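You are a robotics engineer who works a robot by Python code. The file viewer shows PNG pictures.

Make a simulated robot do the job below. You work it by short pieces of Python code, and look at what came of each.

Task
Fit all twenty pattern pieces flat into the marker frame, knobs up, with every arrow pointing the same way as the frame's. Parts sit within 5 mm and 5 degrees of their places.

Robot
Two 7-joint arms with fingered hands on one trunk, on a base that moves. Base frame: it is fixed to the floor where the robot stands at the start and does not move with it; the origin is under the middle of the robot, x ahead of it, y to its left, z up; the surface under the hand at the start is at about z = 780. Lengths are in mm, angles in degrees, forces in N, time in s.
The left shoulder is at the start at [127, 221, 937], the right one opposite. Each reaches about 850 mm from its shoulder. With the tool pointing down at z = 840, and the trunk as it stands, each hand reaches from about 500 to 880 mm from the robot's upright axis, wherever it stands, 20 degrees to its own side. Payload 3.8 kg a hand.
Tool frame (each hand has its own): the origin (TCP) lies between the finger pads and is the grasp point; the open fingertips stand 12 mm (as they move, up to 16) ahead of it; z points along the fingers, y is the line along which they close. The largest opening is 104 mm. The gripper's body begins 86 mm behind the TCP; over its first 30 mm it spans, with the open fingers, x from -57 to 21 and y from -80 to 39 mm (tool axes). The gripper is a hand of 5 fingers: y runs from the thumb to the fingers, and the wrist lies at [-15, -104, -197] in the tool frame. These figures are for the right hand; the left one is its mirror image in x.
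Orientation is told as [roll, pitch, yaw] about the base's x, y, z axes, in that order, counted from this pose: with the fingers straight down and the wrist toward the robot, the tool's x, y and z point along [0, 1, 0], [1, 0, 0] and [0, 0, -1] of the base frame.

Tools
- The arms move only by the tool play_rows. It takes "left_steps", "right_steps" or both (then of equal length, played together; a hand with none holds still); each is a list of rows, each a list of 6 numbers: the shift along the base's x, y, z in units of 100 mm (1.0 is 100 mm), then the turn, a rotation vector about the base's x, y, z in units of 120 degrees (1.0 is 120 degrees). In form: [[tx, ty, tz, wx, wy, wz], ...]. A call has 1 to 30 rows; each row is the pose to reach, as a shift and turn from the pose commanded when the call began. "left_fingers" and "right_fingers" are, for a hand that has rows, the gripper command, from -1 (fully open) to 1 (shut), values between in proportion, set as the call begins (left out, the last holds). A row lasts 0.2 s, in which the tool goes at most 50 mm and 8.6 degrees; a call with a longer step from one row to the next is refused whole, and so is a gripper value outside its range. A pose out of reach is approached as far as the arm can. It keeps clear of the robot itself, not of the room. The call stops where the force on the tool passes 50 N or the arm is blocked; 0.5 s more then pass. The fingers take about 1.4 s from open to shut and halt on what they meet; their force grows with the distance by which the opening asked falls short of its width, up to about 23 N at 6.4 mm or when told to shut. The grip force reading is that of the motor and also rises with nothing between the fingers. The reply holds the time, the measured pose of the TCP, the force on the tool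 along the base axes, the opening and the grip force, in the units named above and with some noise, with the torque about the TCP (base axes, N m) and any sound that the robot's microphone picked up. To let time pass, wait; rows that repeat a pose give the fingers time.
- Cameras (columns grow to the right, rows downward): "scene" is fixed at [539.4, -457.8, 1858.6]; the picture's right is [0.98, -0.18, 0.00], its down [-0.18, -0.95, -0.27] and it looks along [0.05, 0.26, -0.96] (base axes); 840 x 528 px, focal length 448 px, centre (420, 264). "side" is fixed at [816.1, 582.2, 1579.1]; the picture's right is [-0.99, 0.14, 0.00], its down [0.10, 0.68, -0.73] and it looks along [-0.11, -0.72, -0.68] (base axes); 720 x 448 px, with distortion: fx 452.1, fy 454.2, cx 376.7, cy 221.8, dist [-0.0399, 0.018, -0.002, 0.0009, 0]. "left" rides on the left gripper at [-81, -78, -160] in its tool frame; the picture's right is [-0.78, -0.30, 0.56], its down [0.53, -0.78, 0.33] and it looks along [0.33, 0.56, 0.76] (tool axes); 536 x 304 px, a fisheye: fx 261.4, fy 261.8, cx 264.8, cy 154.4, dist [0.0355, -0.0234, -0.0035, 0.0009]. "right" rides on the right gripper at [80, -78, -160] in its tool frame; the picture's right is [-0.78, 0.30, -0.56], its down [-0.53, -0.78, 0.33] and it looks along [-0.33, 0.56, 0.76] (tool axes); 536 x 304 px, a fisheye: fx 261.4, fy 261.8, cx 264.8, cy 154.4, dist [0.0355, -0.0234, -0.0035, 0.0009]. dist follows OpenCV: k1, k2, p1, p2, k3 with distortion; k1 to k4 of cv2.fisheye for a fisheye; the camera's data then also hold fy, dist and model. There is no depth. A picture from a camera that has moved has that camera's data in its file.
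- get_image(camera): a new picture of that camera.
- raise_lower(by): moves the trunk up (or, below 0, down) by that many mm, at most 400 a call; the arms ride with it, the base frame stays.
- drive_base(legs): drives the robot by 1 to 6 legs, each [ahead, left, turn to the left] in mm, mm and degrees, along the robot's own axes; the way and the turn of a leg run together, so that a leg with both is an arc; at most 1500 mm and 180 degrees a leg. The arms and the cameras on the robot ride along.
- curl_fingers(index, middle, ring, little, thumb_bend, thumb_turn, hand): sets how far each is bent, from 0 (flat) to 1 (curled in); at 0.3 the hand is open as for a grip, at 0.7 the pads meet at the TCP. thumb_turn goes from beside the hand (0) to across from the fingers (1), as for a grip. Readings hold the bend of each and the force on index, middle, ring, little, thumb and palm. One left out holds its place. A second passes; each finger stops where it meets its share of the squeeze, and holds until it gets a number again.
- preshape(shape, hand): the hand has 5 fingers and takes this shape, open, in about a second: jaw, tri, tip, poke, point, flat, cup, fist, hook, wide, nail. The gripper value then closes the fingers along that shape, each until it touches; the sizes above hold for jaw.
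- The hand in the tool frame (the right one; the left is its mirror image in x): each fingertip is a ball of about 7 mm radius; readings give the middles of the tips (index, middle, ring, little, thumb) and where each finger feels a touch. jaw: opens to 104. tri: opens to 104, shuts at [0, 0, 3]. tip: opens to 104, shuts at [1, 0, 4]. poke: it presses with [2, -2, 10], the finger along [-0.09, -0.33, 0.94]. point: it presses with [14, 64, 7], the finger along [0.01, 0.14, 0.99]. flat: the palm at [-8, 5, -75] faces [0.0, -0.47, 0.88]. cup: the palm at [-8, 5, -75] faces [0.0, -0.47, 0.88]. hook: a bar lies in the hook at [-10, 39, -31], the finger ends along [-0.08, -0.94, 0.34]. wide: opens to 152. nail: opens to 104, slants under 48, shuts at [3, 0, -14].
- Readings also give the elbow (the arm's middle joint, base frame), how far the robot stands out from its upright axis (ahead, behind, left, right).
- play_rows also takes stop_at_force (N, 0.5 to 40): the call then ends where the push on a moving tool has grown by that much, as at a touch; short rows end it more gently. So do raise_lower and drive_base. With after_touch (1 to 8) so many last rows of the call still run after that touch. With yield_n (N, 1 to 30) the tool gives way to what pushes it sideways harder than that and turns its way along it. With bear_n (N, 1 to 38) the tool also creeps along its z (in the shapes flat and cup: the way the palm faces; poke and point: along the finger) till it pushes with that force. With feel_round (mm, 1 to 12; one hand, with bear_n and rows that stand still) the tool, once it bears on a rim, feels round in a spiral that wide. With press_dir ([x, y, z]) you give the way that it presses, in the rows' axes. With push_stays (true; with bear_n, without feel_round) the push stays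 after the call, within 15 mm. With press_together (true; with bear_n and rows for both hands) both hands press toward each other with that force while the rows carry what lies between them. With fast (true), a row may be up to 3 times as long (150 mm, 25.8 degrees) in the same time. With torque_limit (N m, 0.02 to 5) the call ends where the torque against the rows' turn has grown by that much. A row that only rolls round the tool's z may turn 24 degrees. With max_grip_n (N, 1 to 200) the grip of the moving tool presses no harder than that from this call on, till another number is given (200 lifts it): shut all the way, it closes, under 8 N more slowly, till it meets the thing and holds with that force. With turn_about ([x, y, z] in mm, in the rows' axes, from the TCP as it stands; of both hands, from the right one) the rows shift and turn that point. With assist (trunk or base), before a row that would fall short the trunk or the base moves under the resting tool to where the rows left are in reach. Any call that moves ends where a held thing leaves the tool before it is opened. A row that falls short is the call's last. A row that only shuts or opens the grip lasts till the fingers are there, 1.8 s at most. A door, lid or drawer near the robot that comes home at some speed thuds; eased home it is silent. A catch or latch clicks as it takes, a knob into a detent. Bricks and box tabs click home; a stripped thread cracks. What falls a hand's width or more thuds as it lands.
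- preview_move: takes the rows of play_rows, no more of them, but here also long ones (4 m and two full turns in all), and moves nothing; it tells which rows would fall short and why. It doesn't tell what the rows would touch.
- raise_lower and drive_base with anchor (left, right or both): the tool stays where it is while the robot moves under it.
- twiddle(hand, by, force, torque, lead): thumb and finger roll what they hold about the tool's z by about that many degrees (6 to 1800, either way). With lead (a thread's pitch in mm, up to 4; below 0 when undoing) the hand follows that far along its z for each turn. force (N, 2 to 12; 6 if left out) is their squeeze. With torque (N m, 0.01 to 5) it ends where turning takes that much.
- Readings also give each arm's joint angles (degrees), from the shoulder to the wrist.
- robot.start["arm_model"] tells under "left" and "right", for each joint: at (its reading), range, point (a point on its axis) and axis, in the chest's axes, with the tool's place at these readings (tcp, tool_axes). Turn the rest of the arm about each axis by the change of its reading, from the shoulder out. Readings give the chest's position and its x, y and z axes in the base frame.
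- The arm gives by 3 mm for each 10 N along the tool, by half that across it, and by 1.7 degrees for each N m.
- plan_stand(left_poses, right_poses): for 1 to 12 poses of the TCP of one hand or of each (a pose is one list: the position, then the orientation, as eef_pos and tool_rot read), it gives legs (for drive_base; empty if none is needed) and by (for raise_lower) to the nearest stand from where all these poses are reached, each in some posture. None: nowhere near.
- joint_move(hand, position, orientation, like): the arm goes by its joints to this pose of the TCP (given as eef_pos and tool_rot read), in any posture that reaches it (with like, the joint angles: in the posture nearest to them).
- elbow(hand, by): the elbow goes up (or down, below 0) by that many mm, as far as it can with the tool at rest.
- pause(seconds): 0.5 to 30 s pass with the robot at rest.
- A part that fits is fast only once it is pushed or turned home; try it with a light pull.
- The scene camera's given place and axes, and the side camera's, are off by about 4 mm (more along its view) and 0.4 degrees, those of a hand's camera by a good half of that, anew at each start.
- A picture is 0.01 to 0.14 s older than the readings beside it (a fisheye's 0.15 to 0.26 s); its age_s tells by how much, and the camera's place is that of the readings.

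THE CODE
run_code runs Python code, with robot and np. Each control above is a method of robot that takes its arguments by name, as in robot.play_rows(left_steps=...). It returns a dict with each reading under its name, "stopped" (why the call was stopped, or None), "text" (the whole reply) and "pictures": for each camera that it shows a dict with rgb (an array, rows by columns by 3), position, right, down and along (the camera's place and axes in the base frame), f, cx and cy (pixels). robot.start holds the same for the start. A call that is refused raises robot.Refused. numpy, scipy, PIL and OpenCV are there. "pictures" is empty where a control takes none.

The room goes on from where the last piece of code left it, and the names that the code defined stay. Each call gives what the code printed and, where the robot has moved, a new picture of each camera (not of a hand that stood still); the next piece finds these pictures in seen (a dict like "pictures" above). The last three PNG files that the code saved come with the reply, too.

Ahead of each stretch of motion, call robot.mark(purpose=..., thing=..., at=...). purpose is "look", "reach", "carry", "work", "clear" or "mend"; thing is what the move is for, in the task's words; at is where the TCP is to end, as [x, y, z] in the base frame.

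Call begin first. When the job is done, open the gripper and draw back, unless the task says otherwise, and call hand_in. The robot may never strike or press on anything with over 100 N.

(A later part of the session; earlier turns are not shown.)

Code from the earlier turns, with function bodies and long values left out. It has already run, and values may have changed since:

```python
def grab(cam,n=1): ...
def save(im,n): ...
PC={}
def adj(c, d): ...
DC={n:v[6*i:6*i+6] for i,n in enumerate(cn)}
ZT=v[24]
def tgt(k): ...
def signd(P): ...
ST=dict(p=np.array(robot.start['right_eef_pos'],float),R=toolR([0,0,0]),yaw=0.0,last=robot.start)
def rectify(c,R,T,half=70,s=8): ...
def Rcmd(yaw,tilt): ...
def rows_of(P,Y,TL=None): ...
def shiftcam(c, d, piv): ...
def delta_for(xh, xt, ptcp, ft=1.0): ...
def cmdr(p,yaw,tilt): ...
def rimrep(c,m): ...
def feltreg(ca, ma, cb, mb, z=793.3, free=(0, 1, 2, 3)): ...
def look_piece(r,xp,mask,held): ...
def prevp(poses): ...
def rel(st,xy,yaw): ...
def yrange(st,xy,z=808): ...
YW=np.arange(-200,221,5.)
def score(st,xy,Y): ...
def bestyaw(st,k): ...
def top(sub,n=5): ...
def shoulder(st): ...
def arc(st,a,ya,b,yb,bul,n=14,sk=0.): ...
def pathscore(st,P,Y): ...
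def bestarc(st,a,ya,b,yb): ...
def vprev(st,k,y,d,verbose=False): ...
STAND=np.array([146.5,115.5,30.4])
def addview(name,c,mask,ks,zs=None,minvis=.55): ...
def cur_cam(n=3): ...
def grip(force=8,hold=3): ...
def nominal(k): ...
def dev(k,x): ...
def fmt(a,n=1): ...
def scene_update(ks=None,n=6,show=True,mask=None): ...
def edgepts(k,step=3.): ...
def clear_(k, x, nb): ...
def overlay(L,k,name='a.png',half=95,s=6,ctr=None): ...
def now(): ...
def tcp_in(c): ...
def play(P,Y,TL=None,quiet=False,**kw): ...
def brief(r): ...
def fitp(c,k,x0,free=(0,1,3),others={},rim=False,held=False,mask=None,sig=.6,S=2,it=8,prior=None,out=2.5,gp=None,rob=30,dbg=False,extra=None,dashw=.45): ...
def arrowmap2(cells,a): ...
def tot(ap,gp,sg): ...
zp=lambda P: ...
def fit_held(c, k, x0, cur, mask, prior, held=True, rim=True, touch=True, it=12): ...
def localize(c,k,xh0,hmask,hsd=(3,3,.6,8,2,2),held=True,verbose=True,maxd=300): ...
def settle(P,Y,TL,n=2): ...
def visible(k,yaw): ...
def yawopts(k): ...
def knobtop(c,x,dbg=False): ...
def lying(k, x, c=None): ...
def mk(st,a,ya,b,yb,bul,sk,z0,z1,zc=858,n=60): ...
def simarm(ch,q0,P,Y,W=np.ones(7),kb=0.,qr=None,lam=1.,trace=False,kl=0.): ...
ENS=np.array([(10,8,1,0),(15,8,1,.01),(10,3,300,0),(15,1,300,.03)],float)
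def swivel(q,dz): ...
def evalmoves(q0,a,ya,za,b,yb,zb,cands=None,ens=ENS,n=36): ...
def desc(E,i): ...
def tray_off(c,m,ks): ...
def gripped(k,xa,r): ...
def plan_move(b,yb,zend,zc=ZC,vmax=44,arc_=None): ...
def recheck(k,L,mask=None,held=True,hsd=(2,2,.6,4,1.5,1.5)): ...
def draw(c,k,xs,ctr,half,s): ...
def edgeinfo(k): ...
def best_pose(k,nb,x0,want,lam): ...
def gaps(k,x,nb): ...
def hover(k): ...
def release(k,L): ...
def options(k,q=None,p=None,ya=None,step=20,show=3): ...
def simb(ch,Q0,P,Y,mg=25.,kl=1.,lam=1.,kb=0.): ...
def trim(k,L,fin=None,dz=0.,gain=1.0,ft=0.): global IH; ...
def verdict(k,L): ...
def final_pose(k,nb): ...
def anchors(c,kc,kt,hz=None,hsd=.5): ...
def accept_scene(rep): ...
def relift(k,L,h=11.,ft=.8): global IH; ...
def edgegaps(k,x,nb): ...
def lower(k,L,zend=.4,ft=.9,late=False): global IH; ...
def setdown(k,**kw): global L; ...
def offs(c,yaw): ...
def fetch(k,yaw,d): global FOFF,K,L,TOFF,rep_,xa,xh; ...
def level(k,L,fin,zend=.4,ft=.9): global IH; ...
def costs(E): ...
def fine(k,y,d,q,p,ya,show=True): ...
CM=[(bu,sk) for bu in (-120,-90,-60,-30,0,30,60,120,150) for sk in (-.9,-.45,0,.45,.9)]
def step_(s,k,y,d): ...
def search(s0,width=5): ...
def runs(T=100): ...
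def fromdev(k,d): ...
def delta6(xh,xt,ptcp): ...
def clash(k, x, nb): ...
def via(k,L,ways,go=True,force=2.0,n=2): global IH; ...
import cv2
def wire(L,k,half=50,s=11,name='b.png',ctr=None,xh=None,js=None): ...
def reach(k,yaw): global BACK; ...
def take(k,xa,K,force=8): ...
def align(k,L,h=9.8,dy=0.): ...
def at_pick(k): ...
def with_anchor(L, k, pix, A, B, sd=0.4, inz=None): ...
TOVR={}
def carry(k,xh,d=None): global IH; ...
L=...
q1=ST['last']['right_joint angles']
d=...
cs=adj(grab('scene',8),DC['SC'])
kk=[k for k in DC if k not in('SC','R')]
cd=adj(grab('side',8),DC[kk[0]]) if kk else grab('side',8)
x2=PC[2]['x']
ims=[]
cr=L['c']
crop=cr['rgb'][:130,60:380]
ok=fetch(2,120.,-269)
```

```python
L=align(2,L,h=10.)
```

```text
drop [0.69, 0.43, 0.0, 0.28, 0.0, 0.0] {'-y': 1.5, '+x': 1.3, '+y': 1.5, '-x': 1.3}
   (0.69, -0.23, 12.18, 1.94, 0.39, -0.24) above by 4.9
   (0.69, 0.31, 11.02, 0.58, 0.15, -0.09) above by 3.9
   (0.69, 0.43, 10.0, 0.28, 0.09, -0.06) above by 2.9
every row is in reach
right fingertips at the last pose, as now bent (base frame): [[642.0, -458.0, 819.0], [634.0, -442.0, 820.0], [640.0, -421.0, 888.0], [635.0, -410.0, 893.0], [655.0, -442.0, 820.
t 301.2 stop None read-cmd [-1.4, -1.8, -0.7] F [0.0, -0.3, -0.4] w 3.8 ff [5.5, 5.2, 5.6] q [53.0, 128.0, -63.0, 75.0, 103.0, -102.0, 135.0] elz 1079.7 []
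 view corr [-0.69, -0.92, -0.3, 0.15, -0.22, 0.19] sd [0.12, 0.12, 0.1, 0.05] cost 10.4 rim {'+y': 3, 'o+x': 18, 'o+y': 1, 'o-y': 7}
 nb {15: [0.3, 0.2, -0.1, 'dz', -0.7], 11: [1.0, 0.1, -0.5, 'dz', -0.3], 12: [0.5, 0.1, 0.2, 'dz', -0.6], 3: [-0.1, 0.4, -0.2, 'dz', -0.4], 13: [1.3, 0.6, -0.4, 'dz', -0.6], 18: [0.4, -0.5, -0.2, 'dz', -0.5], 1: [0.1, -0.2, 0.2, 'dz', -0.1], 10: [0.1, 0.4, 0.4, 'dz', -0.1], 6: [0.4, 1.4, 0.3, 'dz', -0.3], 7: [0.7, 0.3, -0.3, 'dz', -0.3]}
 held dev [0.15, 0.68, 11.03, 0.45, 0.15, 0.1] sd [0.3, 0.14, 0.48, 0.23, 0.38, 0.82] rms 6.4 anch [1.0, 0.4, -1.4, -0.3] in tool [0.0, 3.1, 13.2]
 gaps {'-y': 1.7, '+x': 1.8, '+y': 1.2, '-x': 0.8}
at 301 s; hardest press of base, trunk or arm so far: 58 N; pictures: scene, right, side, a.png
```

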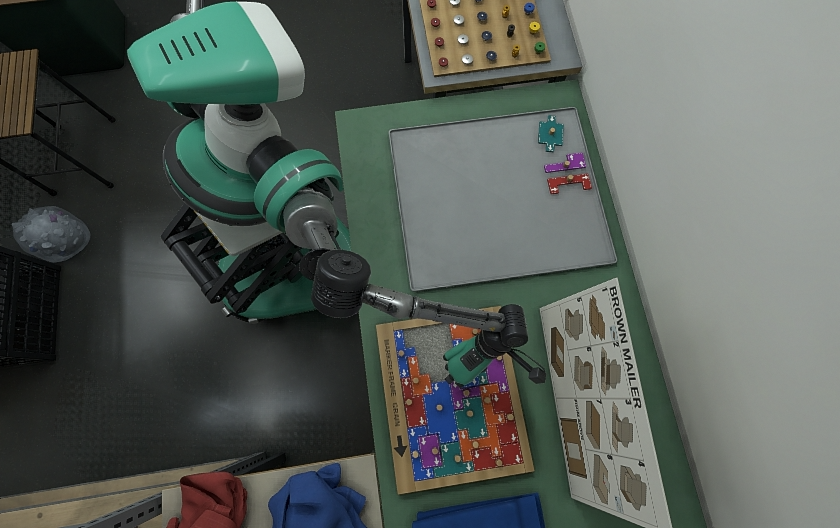

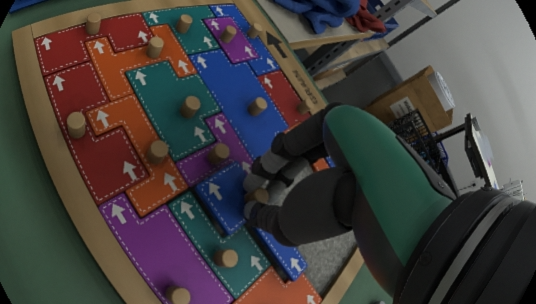

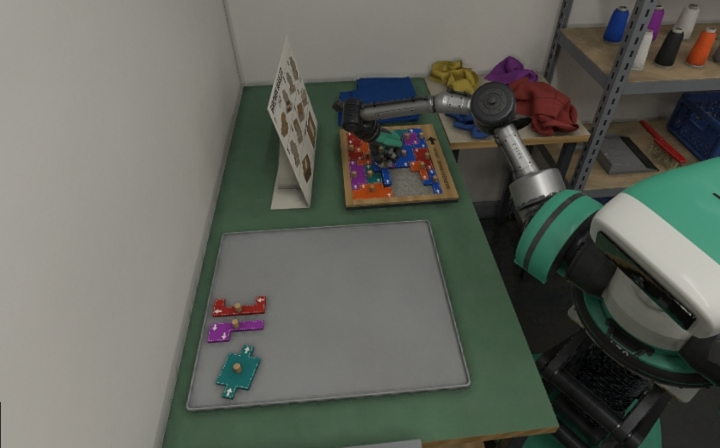

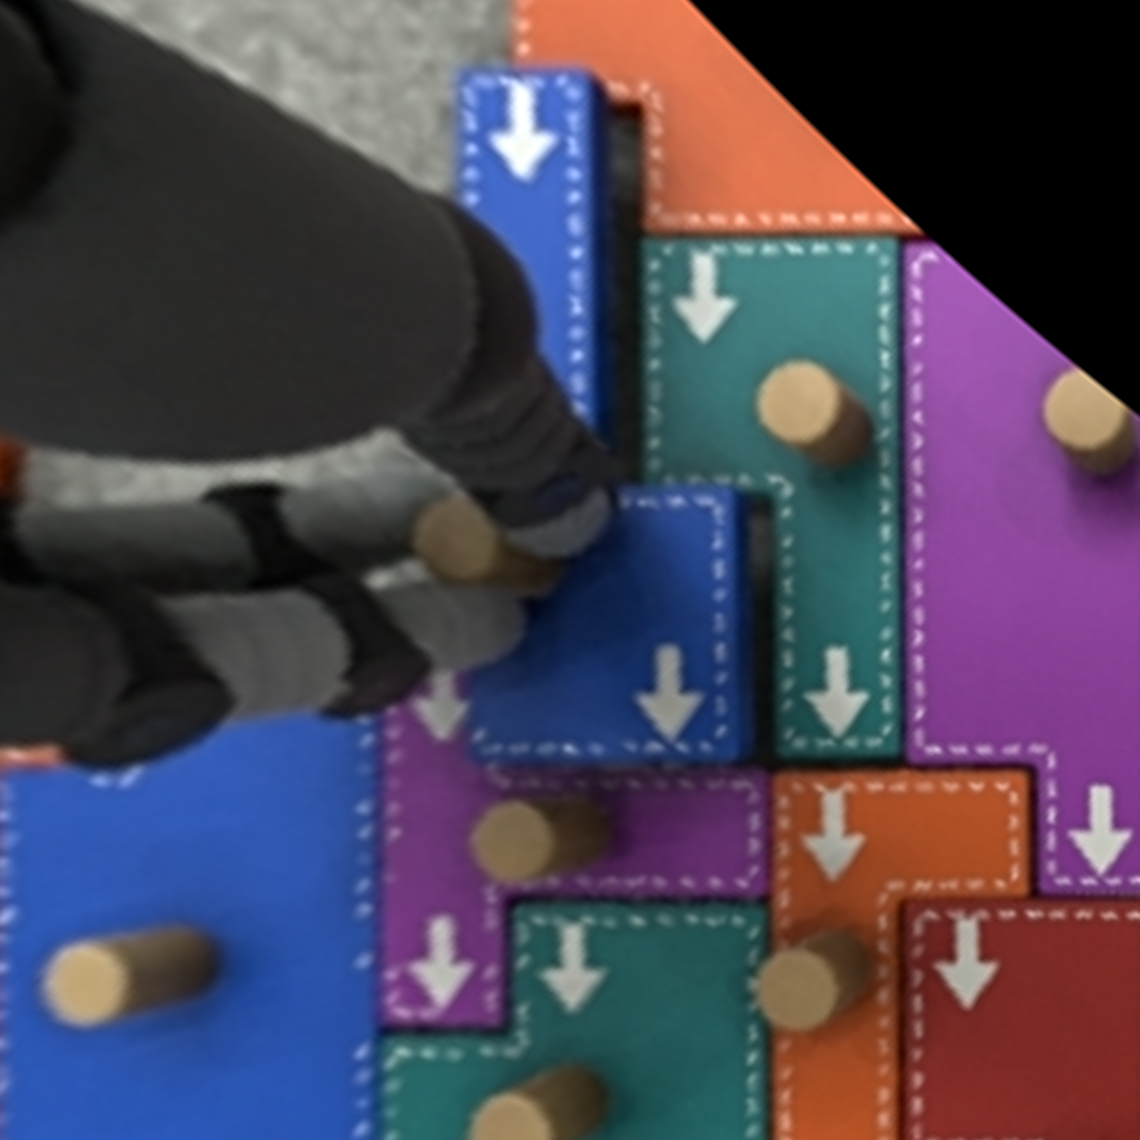

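```python
r=via(2,L,[(.5,.5,10.,.4,.1,.1),(.6,.45,8.5,.35,0,0),(.6,.45,7.,.35,0,0),(.6,.45,5.4,.35,0,0),(.7,.45,3.8,.3,0,0),(1.,.4,2.2,.2,0,0),(1.25,.3,1.,.1,0,0),(1.3,.3,.5,.1,0,0)],n=1); L=recheck(2,L); overlay(L,2); d=dev(2,L['xh'])
if d[2]<1.8 and np.abs(d[4:]).max()<2 and d[0]>.5 and abs(d[3])<.9: L=release(2,L); print('released')
```

```text
(0.5, 0.5, 10.0, 0.4, 0.1, 0.1) above by 2.9
   (0.6, 0.45, 8.5, 0.35, 0, 0) above by 1.5
   (0.6, 0.45, 7.0, 0.35, 0, 0) ('deep 0.0', {1: 2.3, 6: 1.4, 7: 1.3, 17: 1.5})
   (0.6, 0.45, 5.4, 0.35, 0, 0) ('deep 1.6', {1: 2.3, 6: 1.4, 7: 1.3, 17: 1.5})
   (0.7, 0.45, 3.8, 0.3, 0, 0) ('deep 3.2', {1: 2.3, 6: 1.3, 7: 1.3, 17: 1.5})
   (1.0, 0.4, 2.2, 0.2, 0, 0) ('deep 4.8', {1: 2.2, 6: 0.9, 7: 1.5, 17: 1.5})
   (1.25, 0.3, 1.0, 0.1, 0, 0) ('deep 6.0', {1: 2.1, 6: 0.5, 7: 1.4, 17: 1.1})
   (1.3, 0.3, 0.5, 0.1, 0, 0) ('deep 6.5', {1: 2.1, 6: 0.5, 7: 1.4, 17: 1.1})
every row is in reach
right fingertips at the last pose, as now bent (base frame): [[643.0, -459.0, 808.0], [635.0, -442.0, 809.0], [641.0, -421.0, 877.0], [636.0, -410.0, 883.0], [656.0, -442.0, 809.
t 303.2 stop None read-cmd [-1.1, -2.3, -0.8] F [-0.5, -0.3, -0.1] w 3.0 ff [6.4, 5.0, 5.9] q [54.0, 128.0, -64.0, 76.0, 103.0, -101.0, 136.0] elz 1077.3 []
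 view corr [-0.52, -0.55, -0.34, 0.2, -0.16, 0.17] sd [0.11, 0.11, 0.13, 0.05] cost 12.1 rim {'+y': 2, 'o+x': 18, 'o-y': 4}
 nb {15: [0.2, 0.1, 0.0, 'dz', -0.4], 11: [0.8, 0.0, -0.3, 'dz', -0.2], 12: [0.4, 0.1, 0.3, 'dz', -0.4], 3: [-0.1, 0.4, -0.2, 'dz', -0.5], 13: [1.2, 0.6, -0.4, 'dz', -0.3], 18: [0.3, -0.4, -0.2, 'dz', -0.3], 1: [0.0, -0.2, 0.2, 'dz', -0.1], 10: [0.1, 0.3, 0.3, 'dz', -0.4], 19: [-0.9, 0.4, -0.1, 'dz', 1.2], 6: [0.7, 1.5, 0.5, 'dz', -0.3], 7: [0.6, 0.3, -0.5, 'dz', -0.0], 20: [1.9, 0.3, 0.0, 'dz', -0.2], 17: [0.7, 0.6, 0.1, 'dz', 0.0]}
 held dev [1.3, 0.41, 0.35, 0.67, -0.65, -0.15] sd [0.31, 0.16, 0.49, 0.25, 0.39, 0.88] rms 7.4 anch [0.4, 0.4, -1.1, -0.9] in tool [0.1, 3.3, 13.3]
 gaps {'-y': 1.4, '+x': 0.9, '+y': 1.5, '-x': 2.1}
t 304.9 stop None read-cmd [-0.8, -2.2, -0.9] F [-0.2, 0.0, 0.6] w 24.5 ff [0.0, 0.0, 0.1] q [54.0, 128.0, -64.0, 76.0, 103.0, -101.0, 136.0] elz 1079.1 []
 view corr [-0.03, -0.11, -0.63, 0.23, -0.15, 0.12] sd [0.1, 0.14, 0.16, 0.04] cost 10.3 rim {'+y': 2, 'o+x': 18, 'o-y': 4}
 nb {15: [0.3, 0.1, -0.0, 'dz', -0.5], 11: [0.9, 0.0, -0.3, 'dz', -0.1], 12: [0.5, 0.1, 0.3, 'dz', -0.4], 3: [-0.1, 0.5, -0.2, 'dz', -0.6], 13: [1.2, 0.5, -0.4, 'dz', -0.3], 18: [0.3, -0.5, -0.1, 'dz', -0.3], 1: [0.1, -0.1, 0.2, 'dz', -0.1], 10: [0.1, 0.4, 0.4, 'dz', -0.3], 19: [-0.7, 0.2, -0.1, 'dz', 1.0], 6: [0.9, 1.5, 0.4, 'dz', -0.3], 7: [0.6, 0.3, -0.2, 'dz', -0.3], 20: [2.0, 0.3, -0.1, 'dz', 0.6], 17: [0.6, 0.6, 0.2, 'dz', -0.3], 2: [1.5, 0.5, 0.7, 'dz', -0.5]}
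released
at 305 s; hardest press of base, trunk or arm so far: 58 N; pictures: scene, right, side, a.png
```

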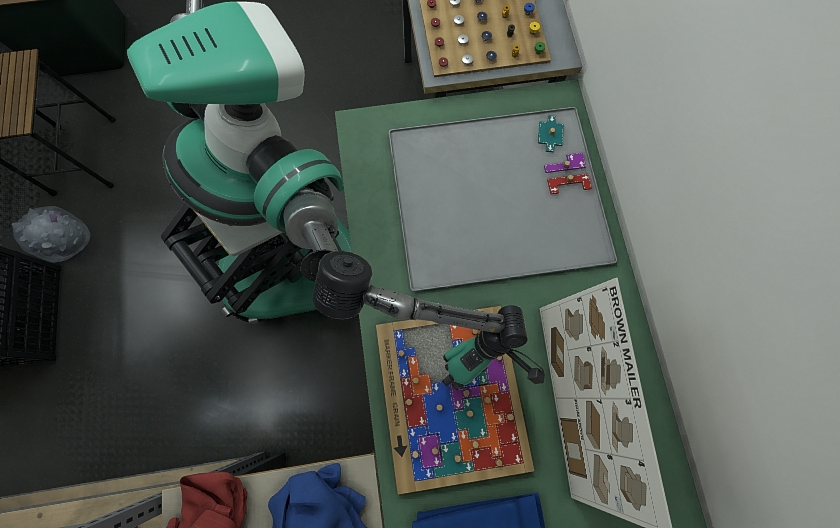

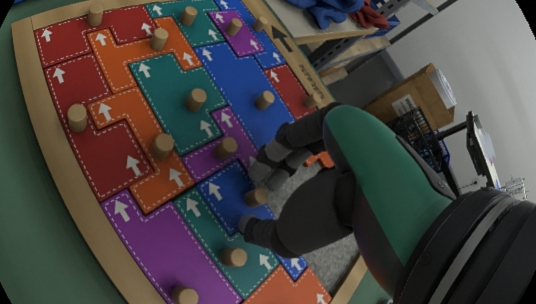

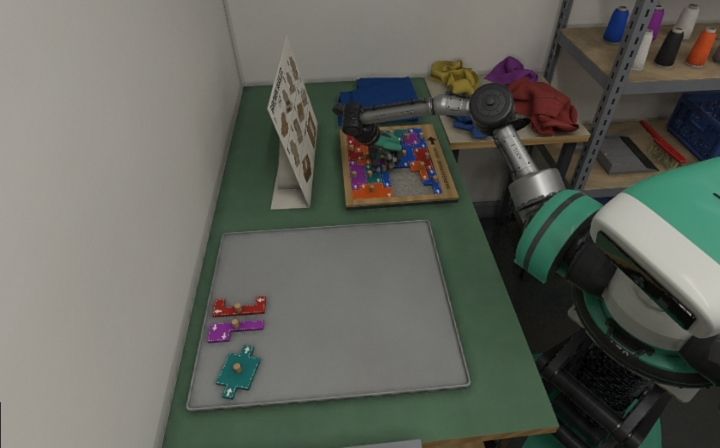

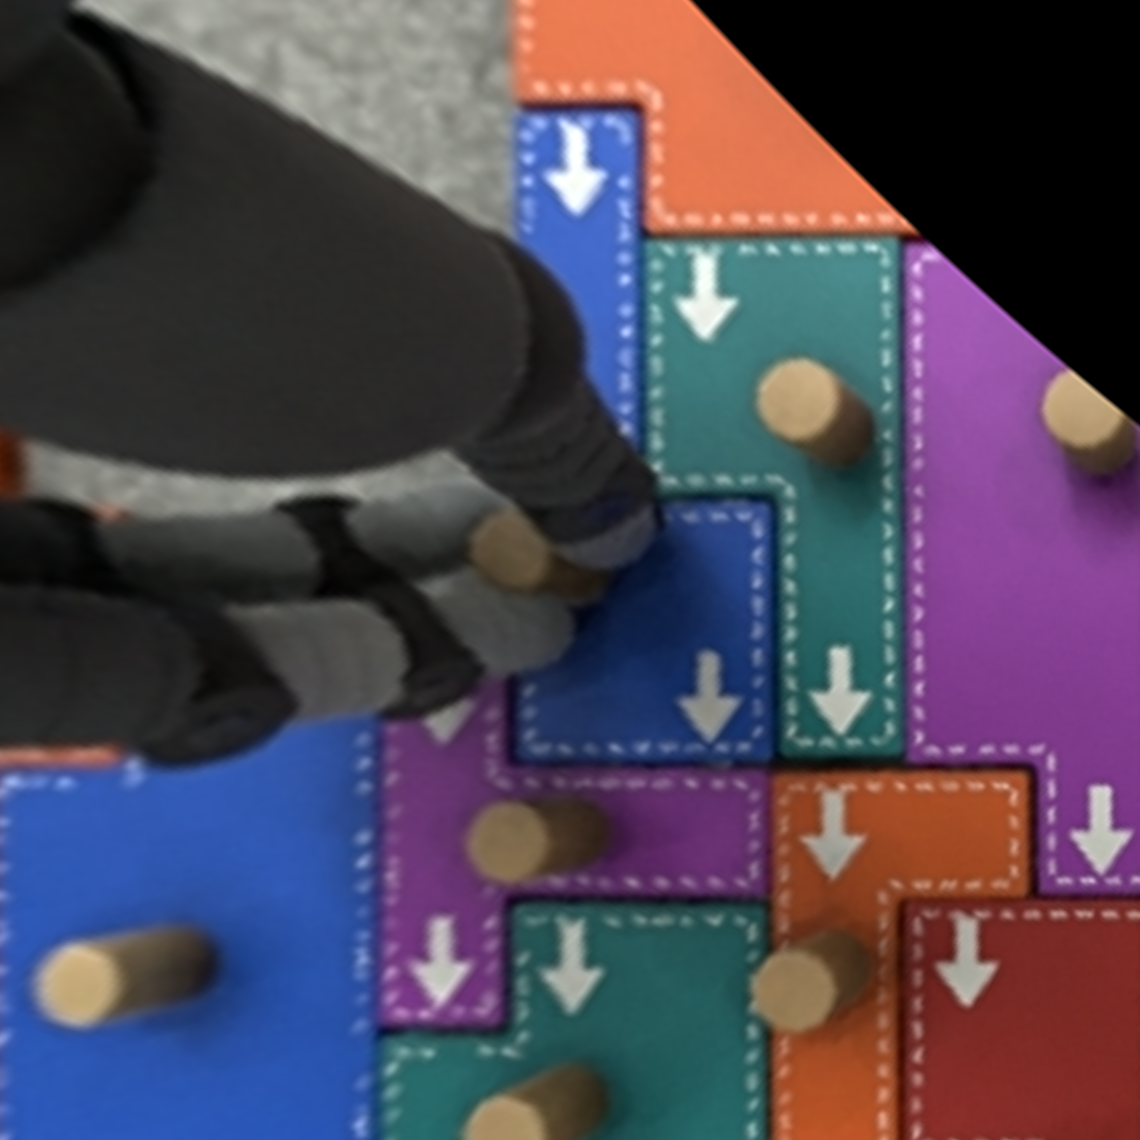

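```python
cs=adj(grab('scene',4),DC['SC']); im=np.ascontiguousarray(np.clip(rectify(cs,np.eye(3),np.array([1040,40,780.]),160,3)*1.3,0,255)).astype(np.uint8)
for g in range(-160,161,20): cv2.line(im,(480+g*3,0),(480+g*3,14),(255,0,0),1); cv2.putText(im,str(1040+g),(465+g*3,28),0,.4,(255,0,0))
save(im,'a.png')
q1=ST['last']['right_joint angles']; S={}
for y in (-60,-50,-40,-30,-20,-10):
    c,q=fine(14,y,-89,q1,ST['p'],ST['yaw']); print('    vis',visible(14,y-89)); S[y]=q
```

```text
14 -60 -89 cost 27 + 21 
    arc (-30, -0.3) rows 15 elbow min 1019 end 1019 err 0.1 margins 1/4 sign 25 dq 10 div 4 q [-40.0, 143.0, 36.0, 41.0, 95.0, -80.0, 87.0] 
    arc (-30, 0) rows 15 elbow min 1022 end 1104 err 0.2 margins 1/11 sign 62 dq 12 div 1 q [57.0, 136.0, -64.0, 91.0, 104.0, -101.0, 139.0]
    vis (0.62, 52)
14 -50 -89 cost 21 + 20 
    arc (-30, 0) rows 15 elbow min 1035 end 1035 err 0.0 margins 5/7 sign 33 dq 8 div 4 q [-34.0, 140.0, 31.0, 50.0, 95.0, -72.0, 83.0] 
    arc (-60, 0.3) rows 15 elbow min 1039 end 1095 err 0.1 margins 2/10 sign 87 dq 10 div 0 q [64.0, 137.0, -65.0, 96.0, 97.0, -100.0, 133.0]
    vis (0.62, 51)
14 -40 -89 cost 18 + 17 
    arc (-60, 0) rows 16 elbow min 1045 end 1045 err 0.0 margins 8/10 sign 56 dq 9 div 4 q [-29.0, 137.0, 27.0, 57.0, 96.0, -65.0, 76.0] 
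    arc (-60, 0) rows 15 elbow min 1041 end 1078 err 0.1 margins 6/10 sign 102 dq 10 div 0 q [72.0, 137.0, -67.0, 101.0, 89.0, -100.0, 126.0]
    vis (0.62, 52)
14 -30 -89 cost 17 + 19 
    arc (-60, 0) rows 17 elbow min 1051 end 1051 err 0.0 margins 9/13 sign 57 dq 9 div 2 q [-25.0, 134.0, 25.0, 61.0, 95.0, -60.0, 68.0] 
    arc (-60, -0.3) rows 15 elbow min 1044 end 1055 err 0.0 margins 6/8 sign 102 dq 10 div 1 q [80.0, 139.0, -68.0, 105.0, 81.0, -100.0, 119.0]
    vis (0.63, 54)
14 -20 -89 cost 18 + 21 
    arc (-60, 0) rows 18 elbow min 1051 end 1051 err 0.0 margins 9/17 sign 59 dq 10 div 1 q [-23.0, 130.0, 25.0, 63.0, 96.0, -55.0, 58.0] 
    arc (-60, -0.3) rows 15 elbow min 1030 end 1030 err 0.0 margins 5/7 sign 102 dq 9 div 2 q [88.0, 140.0, -70.0, 109.0, 75.0, -99.0, 110.0]
    vis (0.67, 50)
14 -10 -89 cost 20 + 25 
    arc (0, 0) rows 20 elbow min 1048 end 1048 err 0.0 margins 9/19 sign 20 dq 9 div 1 q [-22.0, 127.0, 26.0, 64.0, 98.0, -50.0, 46.0] 
    arc (-60, 0) rows 15 elbow min 1005 end 1005 err 0.1 margins 4/5 sign 102 dq 9 div 4 q [95.0, 142.0, -72.0, 112.0, 70.0, -97.0, 100.0]
    vis (0.61, 48)
at 305 s; hardest press of base, trunk or arm so far: 58 N; pictures: a.png
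```

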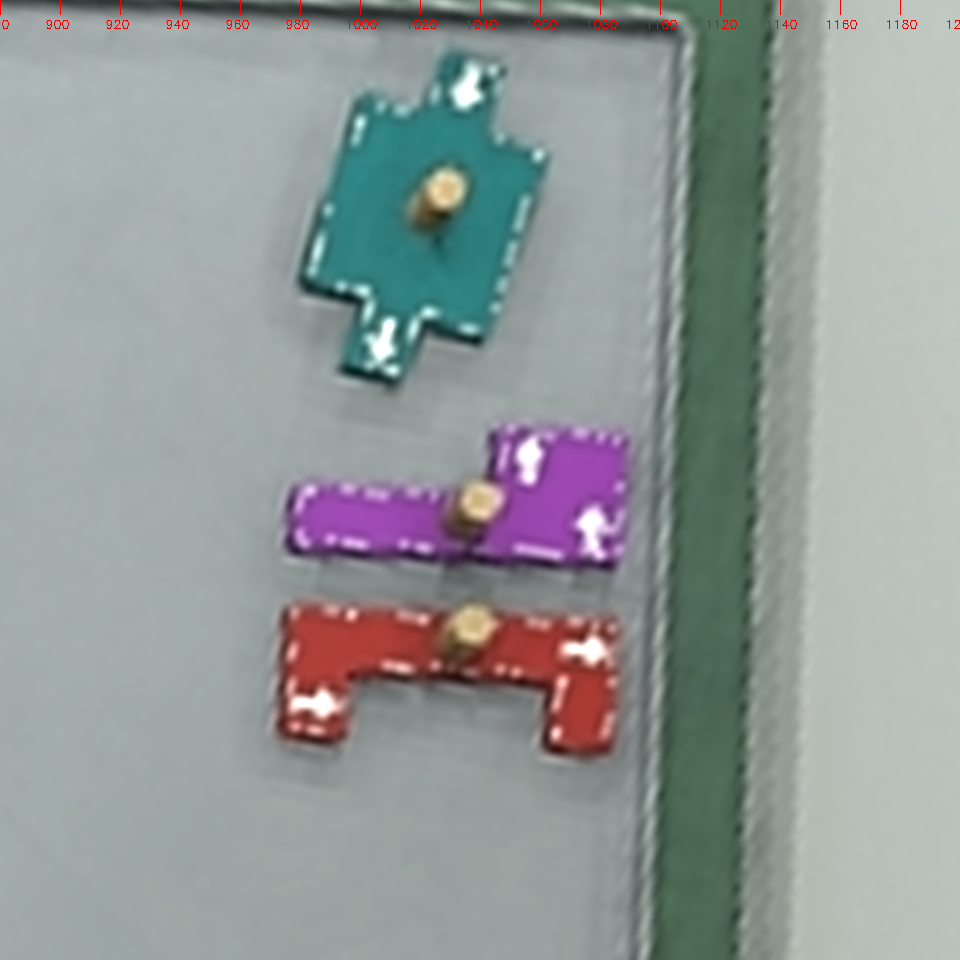

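```python
_sd0=signd
def signd(P): return np.minimum(_sd0(P),1130-P[...,0])
for y in (-45,-35,-25):
    c,q=fine(14,y,-89,q1,ST['p'],ST['yaw'])
    for y4 in (35,45,55,65):
        c4,q4=fine(4,y4,16,q,np.r_[tgt(14)[:2],812],y-89,show=False); print('      then 4',y4,round(c4),end='; ')
    for y8 in (0,15,30): 
        c8,q8=fine(8,y8,-179,q,np.r_[tgt(14)[:2],812],y-89,show=False); print('then 8',y8,round(c8),end='; ')
    print()
```

```text
14 -45 -89 cost 19 + 19 
    arc (-30, 0) rows 15 elbow min 1040 end 1040 err 0.0 margins 6/9 sign 19 dq 8 div 4 q [-31.0, 138.0, 28.0, 54.0, 95.0, -69.0, 80.0] 
    arc (-60, 0.3) rows 15 elbow min 1045 end 1088 err 0.1 margins 4/10 sign 19 dq 9 div 1 q [67.0, 137.0, -66.0, 98.0, 93.0, -99.0, 130.0]
      then 4 35 1067;       then 4 45 1073;       then 4 55 1081;       then 4 65 2106; then 8 0 54; then 8 15 57; then 8 30 65; 
14 -35 -89 cost 17 + 18 
    arc (-60, 0) rows 17 elbow min 1048 end 1048 err 0.0 margins 9/11 sign 19 dq 9 div 3 q [-27.0, 136.0, 26.0, 59.0, 96.0, -62.0, 72.0] 
    arc (-60, -0.3) rows 15 elbow min 1037 end 1067 err 0.0 margins 7/9 sign 19 dq 10 div 1 q [76.0, 138.0, -67.0, 103.0, 85.0, -100.0, 123.0]
      then 4 35 1070;       then 4 45 1074;       then 4 55 1082;       then 4 65 2110; then 8 0 56; then 8 15 61; then 8 30 68; 
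14 -25 -89 cost 18 + 20 
    arc (-60, 0) rows 18 elbow min 1052 end 1052 err 0.0 margins 9/15 sign 19 dq 9 div 1 q [-24.0, 132.0, 25.0, 62.0, 95.0, -57.0, 63.0] 
    arc (-60, -0.3) rows 15 elbow min 1043 end 1043 err 0.0 margins 6/8 sign 19 dq 9 div 2 q [84.0, 139.0, -69.0, 107.0, 78.0, -99.0, 114.0]
      then 4 35 1071;       then 4 45 1075;       then 4 55 1082;       then 4 65 2112; then 8 0 57; then 8 15 62; then 8 30 68;
at 305 s; hardest press of base, trunk or arm so far: 58 N; pictures: none, as the robot has not moved
```

```python
c,q14=fine(14,-30,-89,q1,ST['p'],ST['yaw'],show=False); p14=np.r_[tgt(14)[:2],812]
for y4 in (20,30,40,50): fine(4,y4,16,q14,p14,-119); print('   vis',visible(4,y4+16))
print('--- 4 now')
for y4 in (30,40,50): fine(4,y4,16,q1,ST['p'],ST['yaw'])
x=PC[4]['x']; t=tgt(4); print([(int(y),round(float(a)),round(float(b))) for y,a,b in zip(YW,score(STAND,x,YW),score(STAND,t,YW+16)) if y%10==0 and a>-25 and b>-25])
```

```text
4 20 16 cost 23 + 1044 
    arc (60, -0.6) rows 21 elbow min 1011 end 1028 err 0.1 margins 8/14 sign 28 dq 14 div 1 q [-35.0, 133.0, 46.0, 60.0, 107.0, -48.0, 18.0] 
    arc (0, 0.9) rows 17 elbow min 799 end 861 err 0.1 margins 3/10 sign 28 dq 9 div 3 q [-42.0, 37.0, 110.0, 87.0, 103.0, -105.0, -57.0]
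   vis (0.68, 26)
4 30 16 cost 25 + 1043 
    arc (60, -0.6) rows 22 elbow min 994 end 1019 err 0.2 margins 8/15 sign 28 dq 16 div 1 q [-38.0, 132.0, 50.0, 57.0, 115.0, -48.0, 1.0] 
    arc (0, 0.9) rows 17 elbow min 811 end 886 err 0.1 margins 2/9 sign 28 dq 9 div 2 q [-49.0, 39.0, 109.0, 82.0, 110.0, -106.0, -67.0]
   vis (0.7, 24)
4 40 16 cost 29 + 1044 
    arc (0, -0.6) rows 23 elbow min 992 end 1011 err 1.3 margins 8/15 sign 28 dq 20 div 0 q [-41.0, 132.0, 52.0, 51.0, 124.0, -51.0, -16.0] 
    arc (60, 0.9) rows 18 elbow min 848 end 907 err 0.0 margins 0/7 sign 28 dq 11 div 1 q [-56.0, 40.0, 107.0, 78.0, 116.0, -107.0, -78.0]
   vis (0.69, 23)
4 50 16 cost 32 + 1046 
    arc (-60, -0.6) rows 24 elbow min 999 end 1002 err 1.2 margins 8/13 sign 27 dq 24 div 0 q [-44.0, 134.0, 55.0, 43.0, 133.0, -56.0, -33.0] 
    arc (30, 0.6) rows 17 elbow min 848 end 921 err 0.2 margins 0/3 sign 27 dq 11 div 1 q [-59.0, 43.0, 106.0, 74.0, 118.0, -111.0, -87.0]
   vis (0.69, 24)
--- 4 now
4 30 16 cost 25 + 1044 
    arc (30, 0.3) rows 25 elbow min 1028 end 1028 err 0.1 margins 9/13 sign 28 dq 10 div 1 q [-35.0, 134.0, 42.0, 57.0, 121.0, -46.0, -0.0] 
    arc (0, 0.9) rows 17 elbow min 805 end 886 err 0.1 margins 1/9 sign 28 dq 9 div 2 q [-49.0, 39.0, 109.0, 82.0, 110.0, -106.0, -67.0]
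4 40 16 cost 26 + 1044 
    arc (30, 0.3) rows 26 elbow min 1017 end 1017 err 0.1 margins 9/13 sign 28 dq 11 div 1 q [-38.0, 134.0, 46.0, 51.0, 130.0, -49.0, -18.0] 
    arc (30, 0.9) rows 17 elbow min 830 end 907 err 0.1 margins 0/7 sign 28 dq 10 div 1 q [-56.0, 40.0, 107.0, 78.0, 116.0, -107.0, -78.0]
4 50 16 cost 31 + 1047 
    arc (30, 0.3) rows 27 elbow min 1006 end 1006 err 0.7 margins 9/12 sign 27 dq 15 div 2 q [-42.0, 135.0, 50.0, 43.0, 138.0, -55.0, -35.0] 
    arc (30, 0.6) rows 17 elbow min 843 end 921 err 0.2 margins 0/3 sign 27 dq 11 div 1 q [-59.0, 43.0, 106.0, 74.0, 118.0, -111.0, -87.0]
[(-200, -10, 6), (-190, -10, 6), (-180, -10, 7), (-170, -10, 7), (-160, -10, 6), (-150, -10, 4), (-140, -10, 1), (-130, -10, -4), (-120, -10, -7), (-110, -10, -8), (-100, -10, -9), (-90, -10, -10), (-80, -10, -10), (-70, -10, -10), (-60, -10, -10), (-50, -10, -10), (-40, -2, -10), (-30, 6, -10), (-20, 7, -10), (-10, 8, -10), (0, 12, -10), (10, 17, -10), (20, 16, -9), (30, 16, -7), (40, 12, -3), (50, 9, 3), (60, 1, 5), (70, -6, 5), (80, -8, 4), (90, -10, 4), (100, -10, 3), (110, -10, 0), (120, -10, -4), (130, -10, -8), (140, -10, -10), (150, -10, -10), (160, -10, -10), (170, -10, -10), (180, -10, -10), (190, -10, -10), (200, -10, -10), (210, -10, -10), (220, -10, -10)]
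at 305 s; hardest press of base, trunk or arm so far: 58 N; pictures: none, as the robot has not moved
```

```python
x=PC[4]['x']; t=tgt(4); CY=[(bu,sk) for bu in (-120,-60,0,60,120) for sk in (-20,-15,-10,-6,-3,0,4)]
for y in (30,40,50,55):
    A=evalmoves(q14,p14,-119,812,x,y,806,None,ENS[:2],24); ca=costs(A); i=ca.argmin(); print(y,round(ca[i]),desc(A,i))
    B=evalmoves(A['q'][i],x,y,806,t,y+16,826,CY,ENS,30); cb=costs(B)
    for j in np.argsort(cb)[:3]: print('    ',round(cb[j]),desc(B,j))
```

```text
30 25 arc (60, -0.6) rows 22 elbow min 994 end 1019 err 0.2 margins 8/15 sign 28 dq 16 div 1 q [-38.0, 132.0, 50.0, 57.0, 115.0, -48.0, 1.0]
     1050 arc (60, 0) rows 18 elbow min 824 end 866 err 0.0 margins 0/4 sign 28 dq 7 div 8 q [-48.0, 39.0, 109.0, 82.0, 109.0, -107.0, -67.0]
     1050 arc (60, 4) rows 18 elbow min 844 end 861 err 0.0 margins 0/3 sign 28 dq 8 div 11 q [-50.0, 38.0, 109.0, 82.0, 110.0, -105.0, -67.0]
     1052 arc (0, 0) rows 17 elbow min 800 end 864 err 0.0 margins 0/4 sign 28 dq 8 div 10 q [-49.0, 39.0, 109.0, 82.0, 109.0, -106.0, -67.0]
40 29 arc (0, -0.6) rows 23 elbow min 992 end 1011 err 1.3 margins 8/15 sign 28 dq 20 div 0 q [-41.0, 132.0, 52.0, 51.0, 124.0, -51.0, -16.0]
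     1046 arc (60, 4) rows 18 elbow min 865 end 892 err 0.0 margins 0/4 sign 28 dq 10 div 7 q [-56.0, 40.0, 107.0, 78.0, 117.0, -107.0, -78.0]
     1049 arc (0, 4) rows 17 elbow min 837 end 889 err 0.0 margins 0/3 sign 28 dq 8 div 8 q [-56.0, 40.0, 107.0, 78.0, 117.0, -107.0, -78.0]
     1049 arc (60, -3) rows 18 elbow min 822 end 893 err 0.0 margins 0/4 sign 28 dq 8 div 5 q [-55.0, 41.0, 107.0, 78.0, 115.0, -108.0, -77.0]
50 32 arc (-60, -0.6) rows 24 elbow min 999 end 1002 err 1.2 margins 8/13 sign 27 dq 24 div 0 q [-44.0, 134.0, 55.0, 43.0, 133.0, -56.0, -33.0]
     1046 arc (60, 0) rows 18 elbow min 857 end 920 err 0.1 margins 0/3 sign 27 dq 10 div 1 q [-59.0, 43.0, 106.0, 74.0, 118.0, -111.0, -87.0]
     1046 arc (0, 4) rows 17 elbow min 856 end 918 err 0.1 margins 0/3 sign 27 dq 10 div 2 q [-59.0, 43.0, 106.0, 74.0, 118.0, -111.0, -87.0]
     1047 arc (60, 4) rows 18 elbow min 888 end 918 err 0.1 margins 0/3 sign 22 dq 15 div 2 q [-59.0, 43.0, 106.0, 74.0, 118.0, -111.0, -87.0]
55 35 arc (60, -0.9) rows 26 elbow min 994 end 994 err 1.3 margins 7/11 sign 26 dq 23 div 0 q [-47.0, 136.0, 59.0, 38.0, 136.0, -60.0, -41.0]
     1047 arc (0, 4) rows 17 elbow min 867 end 927 err 0.8 margins 0/1 sign 26 dq 11 div 2 q [-61.0, 45.0, 106.0, 72.0, 119.0, -113.0, -92.0]
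     1047 arc (60, 0) rows 18 elbow min 867 end 927 err 0.9 margins 0/1 sign 26 dq 11 div 2 q [-61.0, 45.0, 106.0, 72.0, 119.0, -113.0, -92.0]
     1048 arc (60, -3) rows 18 elbow min 849 end 927 err 0.9 margins 0/1 sign 26 dq 10 div 2 q [-61.0, 45.0, 106.0, 72.0, 119.0, -113.0, -92.0]
at 305 s; hardest press of base, trunk or arm so far: 58 N; pictures: none, as the robot has not moved
```

```python
CR=[(bu,sk) for bu in (-180,-120,-60,0,60) for sk in (-1,-.5,0,.5,1,1.5,2)]
for y in (40,50):
    A=evalmoves(q14,p14,-119,812,x,y,806,CR,ENS[:2],24); ca=costs(A); seen_=[]
    for i in np.argsort(ca):
        if ca[i]>500 or any(np.abs(A['q'][i]-s).max()<10 for s in seen_): continue
        seen_.append(A['q'][i]); B=evalmoves(A['q'][i],x,y,806,t,y+16,826,CM,ENS[:2],24); cb=costs(B); j=cb.argmin()
        print(y,round(ca[i]),desc(A,i),'\n     ',round(cb[j]),desc(B,j))
    for dz in (20,40,60):
        qs,z=swivel(seen_[0],dz); B=evalmoves(qs,x,y,806,t,y+16,826,CM,ENS[:2],24); cb=costs(B); j=cb.argmin(); print('  swivel',dz,round(z),fmt(qs,0),round(cb[j]),desc(B,j))
```

```text
40 29 arc (-60, -0.5) rows 22 elbow min 998 end 1012 err 2.3 margins 8/15 sign 28 dq 21 div 0 q [-40.0, 132.0, 51.0, 51.0, 125.0, -50.0, -17.0] 
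      1044 arc (30, 0.9) rows 17 elbow min 834 end 908 err 0.1 margins 0/7 sign 28 dq 9 div 1 q [-56.0, 40.0, 107.0, 78.0, 116.0, -107.0, -78.0]
40 35 arc (0, 1) rows 24 elbow min 918 end 918 err 0.0 margins 7/33 sign 28 dq 10 div 2 q [105.0, 48.0, -55.0, 51.0, 74.0, -71.0, -13.0] 
      34 arc (0, -0.9) rows 17 elbow min 918 end 938 err 0.1 margins 5/5 sign 28 dq 11 div 2 q [115.0, 142.0, -75.0, 78.0, 124.0, -101.0, -81.0]
40 37 arc (0, 1.5) rows 27 elbow min 935 end 935 err 0.0 margins 6/33 sign 28 dq 12 div 1 q [110.0, 50.0, -68.0, 51.0, 83.0, -67.0, -12.0] 
      33 arc (0, 0.9) rows 17 elbow min 930 end 930 err 0.1 margins 6/6 sign 28 dq 10 div 1 q [119.0, 141.0, -74.0, 78.0, 121.0, -104.0, -80.0]
40 42 arc (0, 2) rows 29 elbow min 934 end 948 err 0.1 margins 4/33 sign 28 dq 15 div 1 q [116.0, 51.0, -79.0, 51.0, 90.0, -64.0, -12.0] 
      34 arc (30, 0.9) rows 17 elbow min 919 end 919 err 0.0 margins 5/6 sign 28 dq 8 div 3 q [122.0, 140.0, -73.0, 78.0, 118.0, -106.0, -78.0]
  swivel 20 1031 [-35.0, 136.0, 37.0, 51.0, 139.0, -47.0, -21.0] 1045 arc (60, 0.9) rows 18 elbow min 839 end 907 err 0.2 margins 0/7 sign 28 dq 12 div 1 q [-56.0, 40.0, 107.0, 78.0, 116.0, -107.0, -78.0]
  swivel 40 1051 [-30.0, 142.0, 21.0, 51.0, 157.0, -44.0, -28.0] 38 arc (0, -0.9) rows 17 elbow min 954 end 954 err 0.2 margins 3/4 sign 28 dq 17 div 6 q [106.0, 143.0, -78.0, 78.0, 133.0, -96.0, -85.0]
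  swivel 60 1056 [-30.0, 144.0, 16.0, 51.0, 164.0, -43.0, -31.0] 40 arc (-60, -0.9) rows 18 elbow min 931 end 931 err 0.3 margins 0/6 sign 28 dq 14 div 1 q [117.0, 141.0, -75.0, 78.0, 122.0, -103.0, -80.0]
50 33 arc (-120, -0.5) rows 24 elbow min 1003 end 1003 err 1.5 margins 6/12 sign 27 dq 26 div 0 q [-44.0, 135.0, 54.0, 43.0, 134.0, -56.0, -34.0] 
      1047 arc (30, 0.9) rows 17 elbow min 849 end 921 err 0.2 margins 0/3 sign 27 dq 11 div 1 q [-59.0, 43.0, 106.0, 74.0, 118.0, -111.0, -87.0]
50 35 arc (60, 0.5) rows 23 elbow min 913 end 913 err 0.1 margins 8/25 sign 27 dq 11 div 0 q [103.0, 43.0, -42.0, 43.0, 71.0, -76.0, -29.0] 
      30 arc (60, -0.9) rows 18 elbow min 911 end 992 err 0.1 margins 6/6 sign 27 dq 10 div 2 q [98.0, 141.0, -80.0, 74.0, 139.0, -99.0, -97.0]
50 36 arc (0, 1) rows 26 elbow min 929 end 929 err 0.1 margins 6/25 sign 27 dq 12 div 2 q [108.0, 46.0, -58.0, 43.0, 83.0, -72.0, -28.0] 
      29 arc (30, 0.9) rows 17 elbow min 929 end 969 err 0.1 margins 8/8 sign 27 dq 10 div 1 q [107.0, 139.0, -77.0, 74.0, 130.0, -104.0, -93.0]
50 38 arc (0, 1.5) rows 28 elbow min 943 end 943 err 0.1 margins 5/25 sign 27 dq 13 div 0 q [113.0, 48.0, -71.0, 43.0, 92.0, -69.0, -27.0] 
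      30 arc (30, 0.9) rows 17 elbow min 943 end 952 err 0.1 margins 4/8 sign 27 dq 10 div 3 q [112.0, 138.0, -76.0, 74.0, 126.0, -106.0, -90.0]
50 45 arc (0, 2) rows 31 elbow min 927 end 953 err 0.1 margins 3/25 sign 27 dq 17 div 1 q [118.0, 48.0, -81.0, 43.0, 100.0, -66.0, -28.0] 
      33 arc (60, 0.9) rows 18 elbow min 922 end 948 err 0.1 margins 3/8 sign 27 dq 7 div 3 q [114.0, 138.0, -75.0, 74.0, 125.0, -107.0, -90.0]
  swivel 20 1022 [-38.0, 138.0, 37.0, 43.0, 151.0, -53.0, -39.0] 1044 arc (-120, -0.9) rows 19 elbow min 919 end 945 err 10.5 margins 1/8 sign 27 dq 24 div 1 q [114.0, 138.0, -75.0, 74.0, 124.0, -107.0, -90.0]
  swivel 40 1033 [-36.0, 142.0, 25.0, 43.0, 164.0, -51.0, -43.0] 45 arc (-120, -0.9) rows 19 elbow min 918 end 946 err 1.9 margins 0/8 sign 27 dq 26 div 0 q [114.0, 138.0, -75.0, 74.0, 124.0, -107.0, -90.0]
  swivel 60 1033 [-36.0, 142.0, 25.0, 43.0, 164.0, -51.0, -43.0] 45 arc (-120, -0.9) rows 19 elbow min 918 end 946 err 1.9 margins 0/8 sign 27 dq 26 div 0 q [114.0, 138.0, -75.0, 74.0, 124.0, -107.0, -90.0]
at 305 s; hardest press of base, trunk or arm so far: 58 N; pictures: none, as the robot has not moved
```

```python
TOVR[14]=(-2.5,3.,0,0,0,0)
ok=fetch(14,-30.,-89); print(ok)
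```

```text
plan 17 arc (-60, 0) rows 17 elbow min 1051 end 1051 err 0.1 margins 9/13 sign 18 dq 6 div 2 q [-25.0, 134.0, 25.0, 61.0, 96.0, -60.0, 68.0]
 rows 21 ok
t 309.7 stop None read-cmd [-0.9, -2.3, -0.4] F [-0.6, -0.2, 1.4] w 24.5 ff [0.1, 0.1, 0.0] q [-24.0, 134.0, 26.0, 61.0, 95.0, -60.0, 68.0] elz 1051.1 []
 tray {4: [-0.1, 0.3, 1.7, 0.1], 8: [0.2, 0.5, 1.4, 0.1]} 
 piece [0.46, 0.66, 1.56, 0.26] rms 6.3 knob in tool [-0.38, 0.14, 13.54]
scene: {15: [-0.1, -0.1, -0.0, 9], 11: [0.5, -0.1, -0.3, 9], 12: [0.2, -0.1, 0.2, 10], 3: [-0.2, 0.1, -0.2, 9], 13: [1.0, 0.7, -0.6, 8], 18: [0.0, -0.6, -0.3, 8], 1: [-0.2, -0.5, 0.1, 10], 10: [0.0, 0.1, 0.3, 8], 16: [-0.7, 0.4, -0.0, 10], 19: [-1.4, 0.5, -0.0, 10], 6: [0.8, 1.3, 0.4, 10], 7: [0.5, 0.1, -0.5, 10], 20: [1.4, 0.3, 0.1, 9], 9: [1.6, 0.2, -0.3, 9], 5: [-0.5, -0.3, -0.1, 9], 17: [0.5, 0.5, -0.1, 7], 2: [1.4, 0.4, 0.7, 9]}
 off by [-1.2, 0.4, 1.0]
 gripped, moved by [2.36, -1.81, -0.06, 0.98, -0.06, -0.25] in tool [-0.8, 3.1, 13.6] anch [-0.1, 0.6, 0.5, 1.6] ff [3.6, 3.1, 5.7] F [0.02, 0.16, 0.1] t 311.4
 plan 22 arc (-60, -0.3) rows 15 elbow min 1047 end 1060 err 0.1 margins 5/6 sign 18 dq 6 div 7 q [80.0, 139.0, -68.0, 106.0, 82.0, -101.0, 120.0]
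 rows 19 ok
t 315.9 stop None read-cmd [-1.4, -2.1, -0.6] F [-0.1, 0.3, -1.1] w 1.7 ff [3.2, 2.8, 5.5] q [74.0, 141.0, -67.0, 106.0, 87.0, -96.0, 120.0] elz 1080.0 []
 view corr [0.3, -0.69, -0.53, 0.03, 0.05, 0.02] sd [0.09, 0.1, 0.18, 0.05] cost 3.3 rim {'+y': 8, 'o+x': 20, 'o+y': 3, '+x': 1}
 nb {3: [0.0, 0.1, -0.2, 'dz', -0.7], 13: [1.4, 0.7, -0.4, 'dz', 0.1], 18: [0.3, -0.6, -0.2, 'dz', -0.1], 1: [0.1, -0.4, 0.2, 'dz', -0.2], 10: [0.2, 0.2, 0.2, 'dz', 0.0], 6: [0.9, 1.4, 0.4, 'dz', -0.1], 7: [0.7, 0.3, -0.3, 'dz', 0.3], 17: [0.7, 0.7, -0.0, 'dz', -0.3], 2: [1.6, 0.5, 0.7, 'dz', -0.1]}
 held dev [-2.42, 2.26, 13.8, -1.18, 2.18, 1.11] sd [0.27, 0.18, 0.42, 0.37, 0.57, 0.61] rms 6.3 anch [-0.0, -0.0, -1.3, 0.1] in tool [-1.0, 3.3, 13.3]
 raw [-2.33, 2.19, 13.93, -1.39, 2.52, 1.23]
True
at 316 s; hardest press of base, trunk or arm so far: 58 N; pictures: scene, right, side, a.png
```

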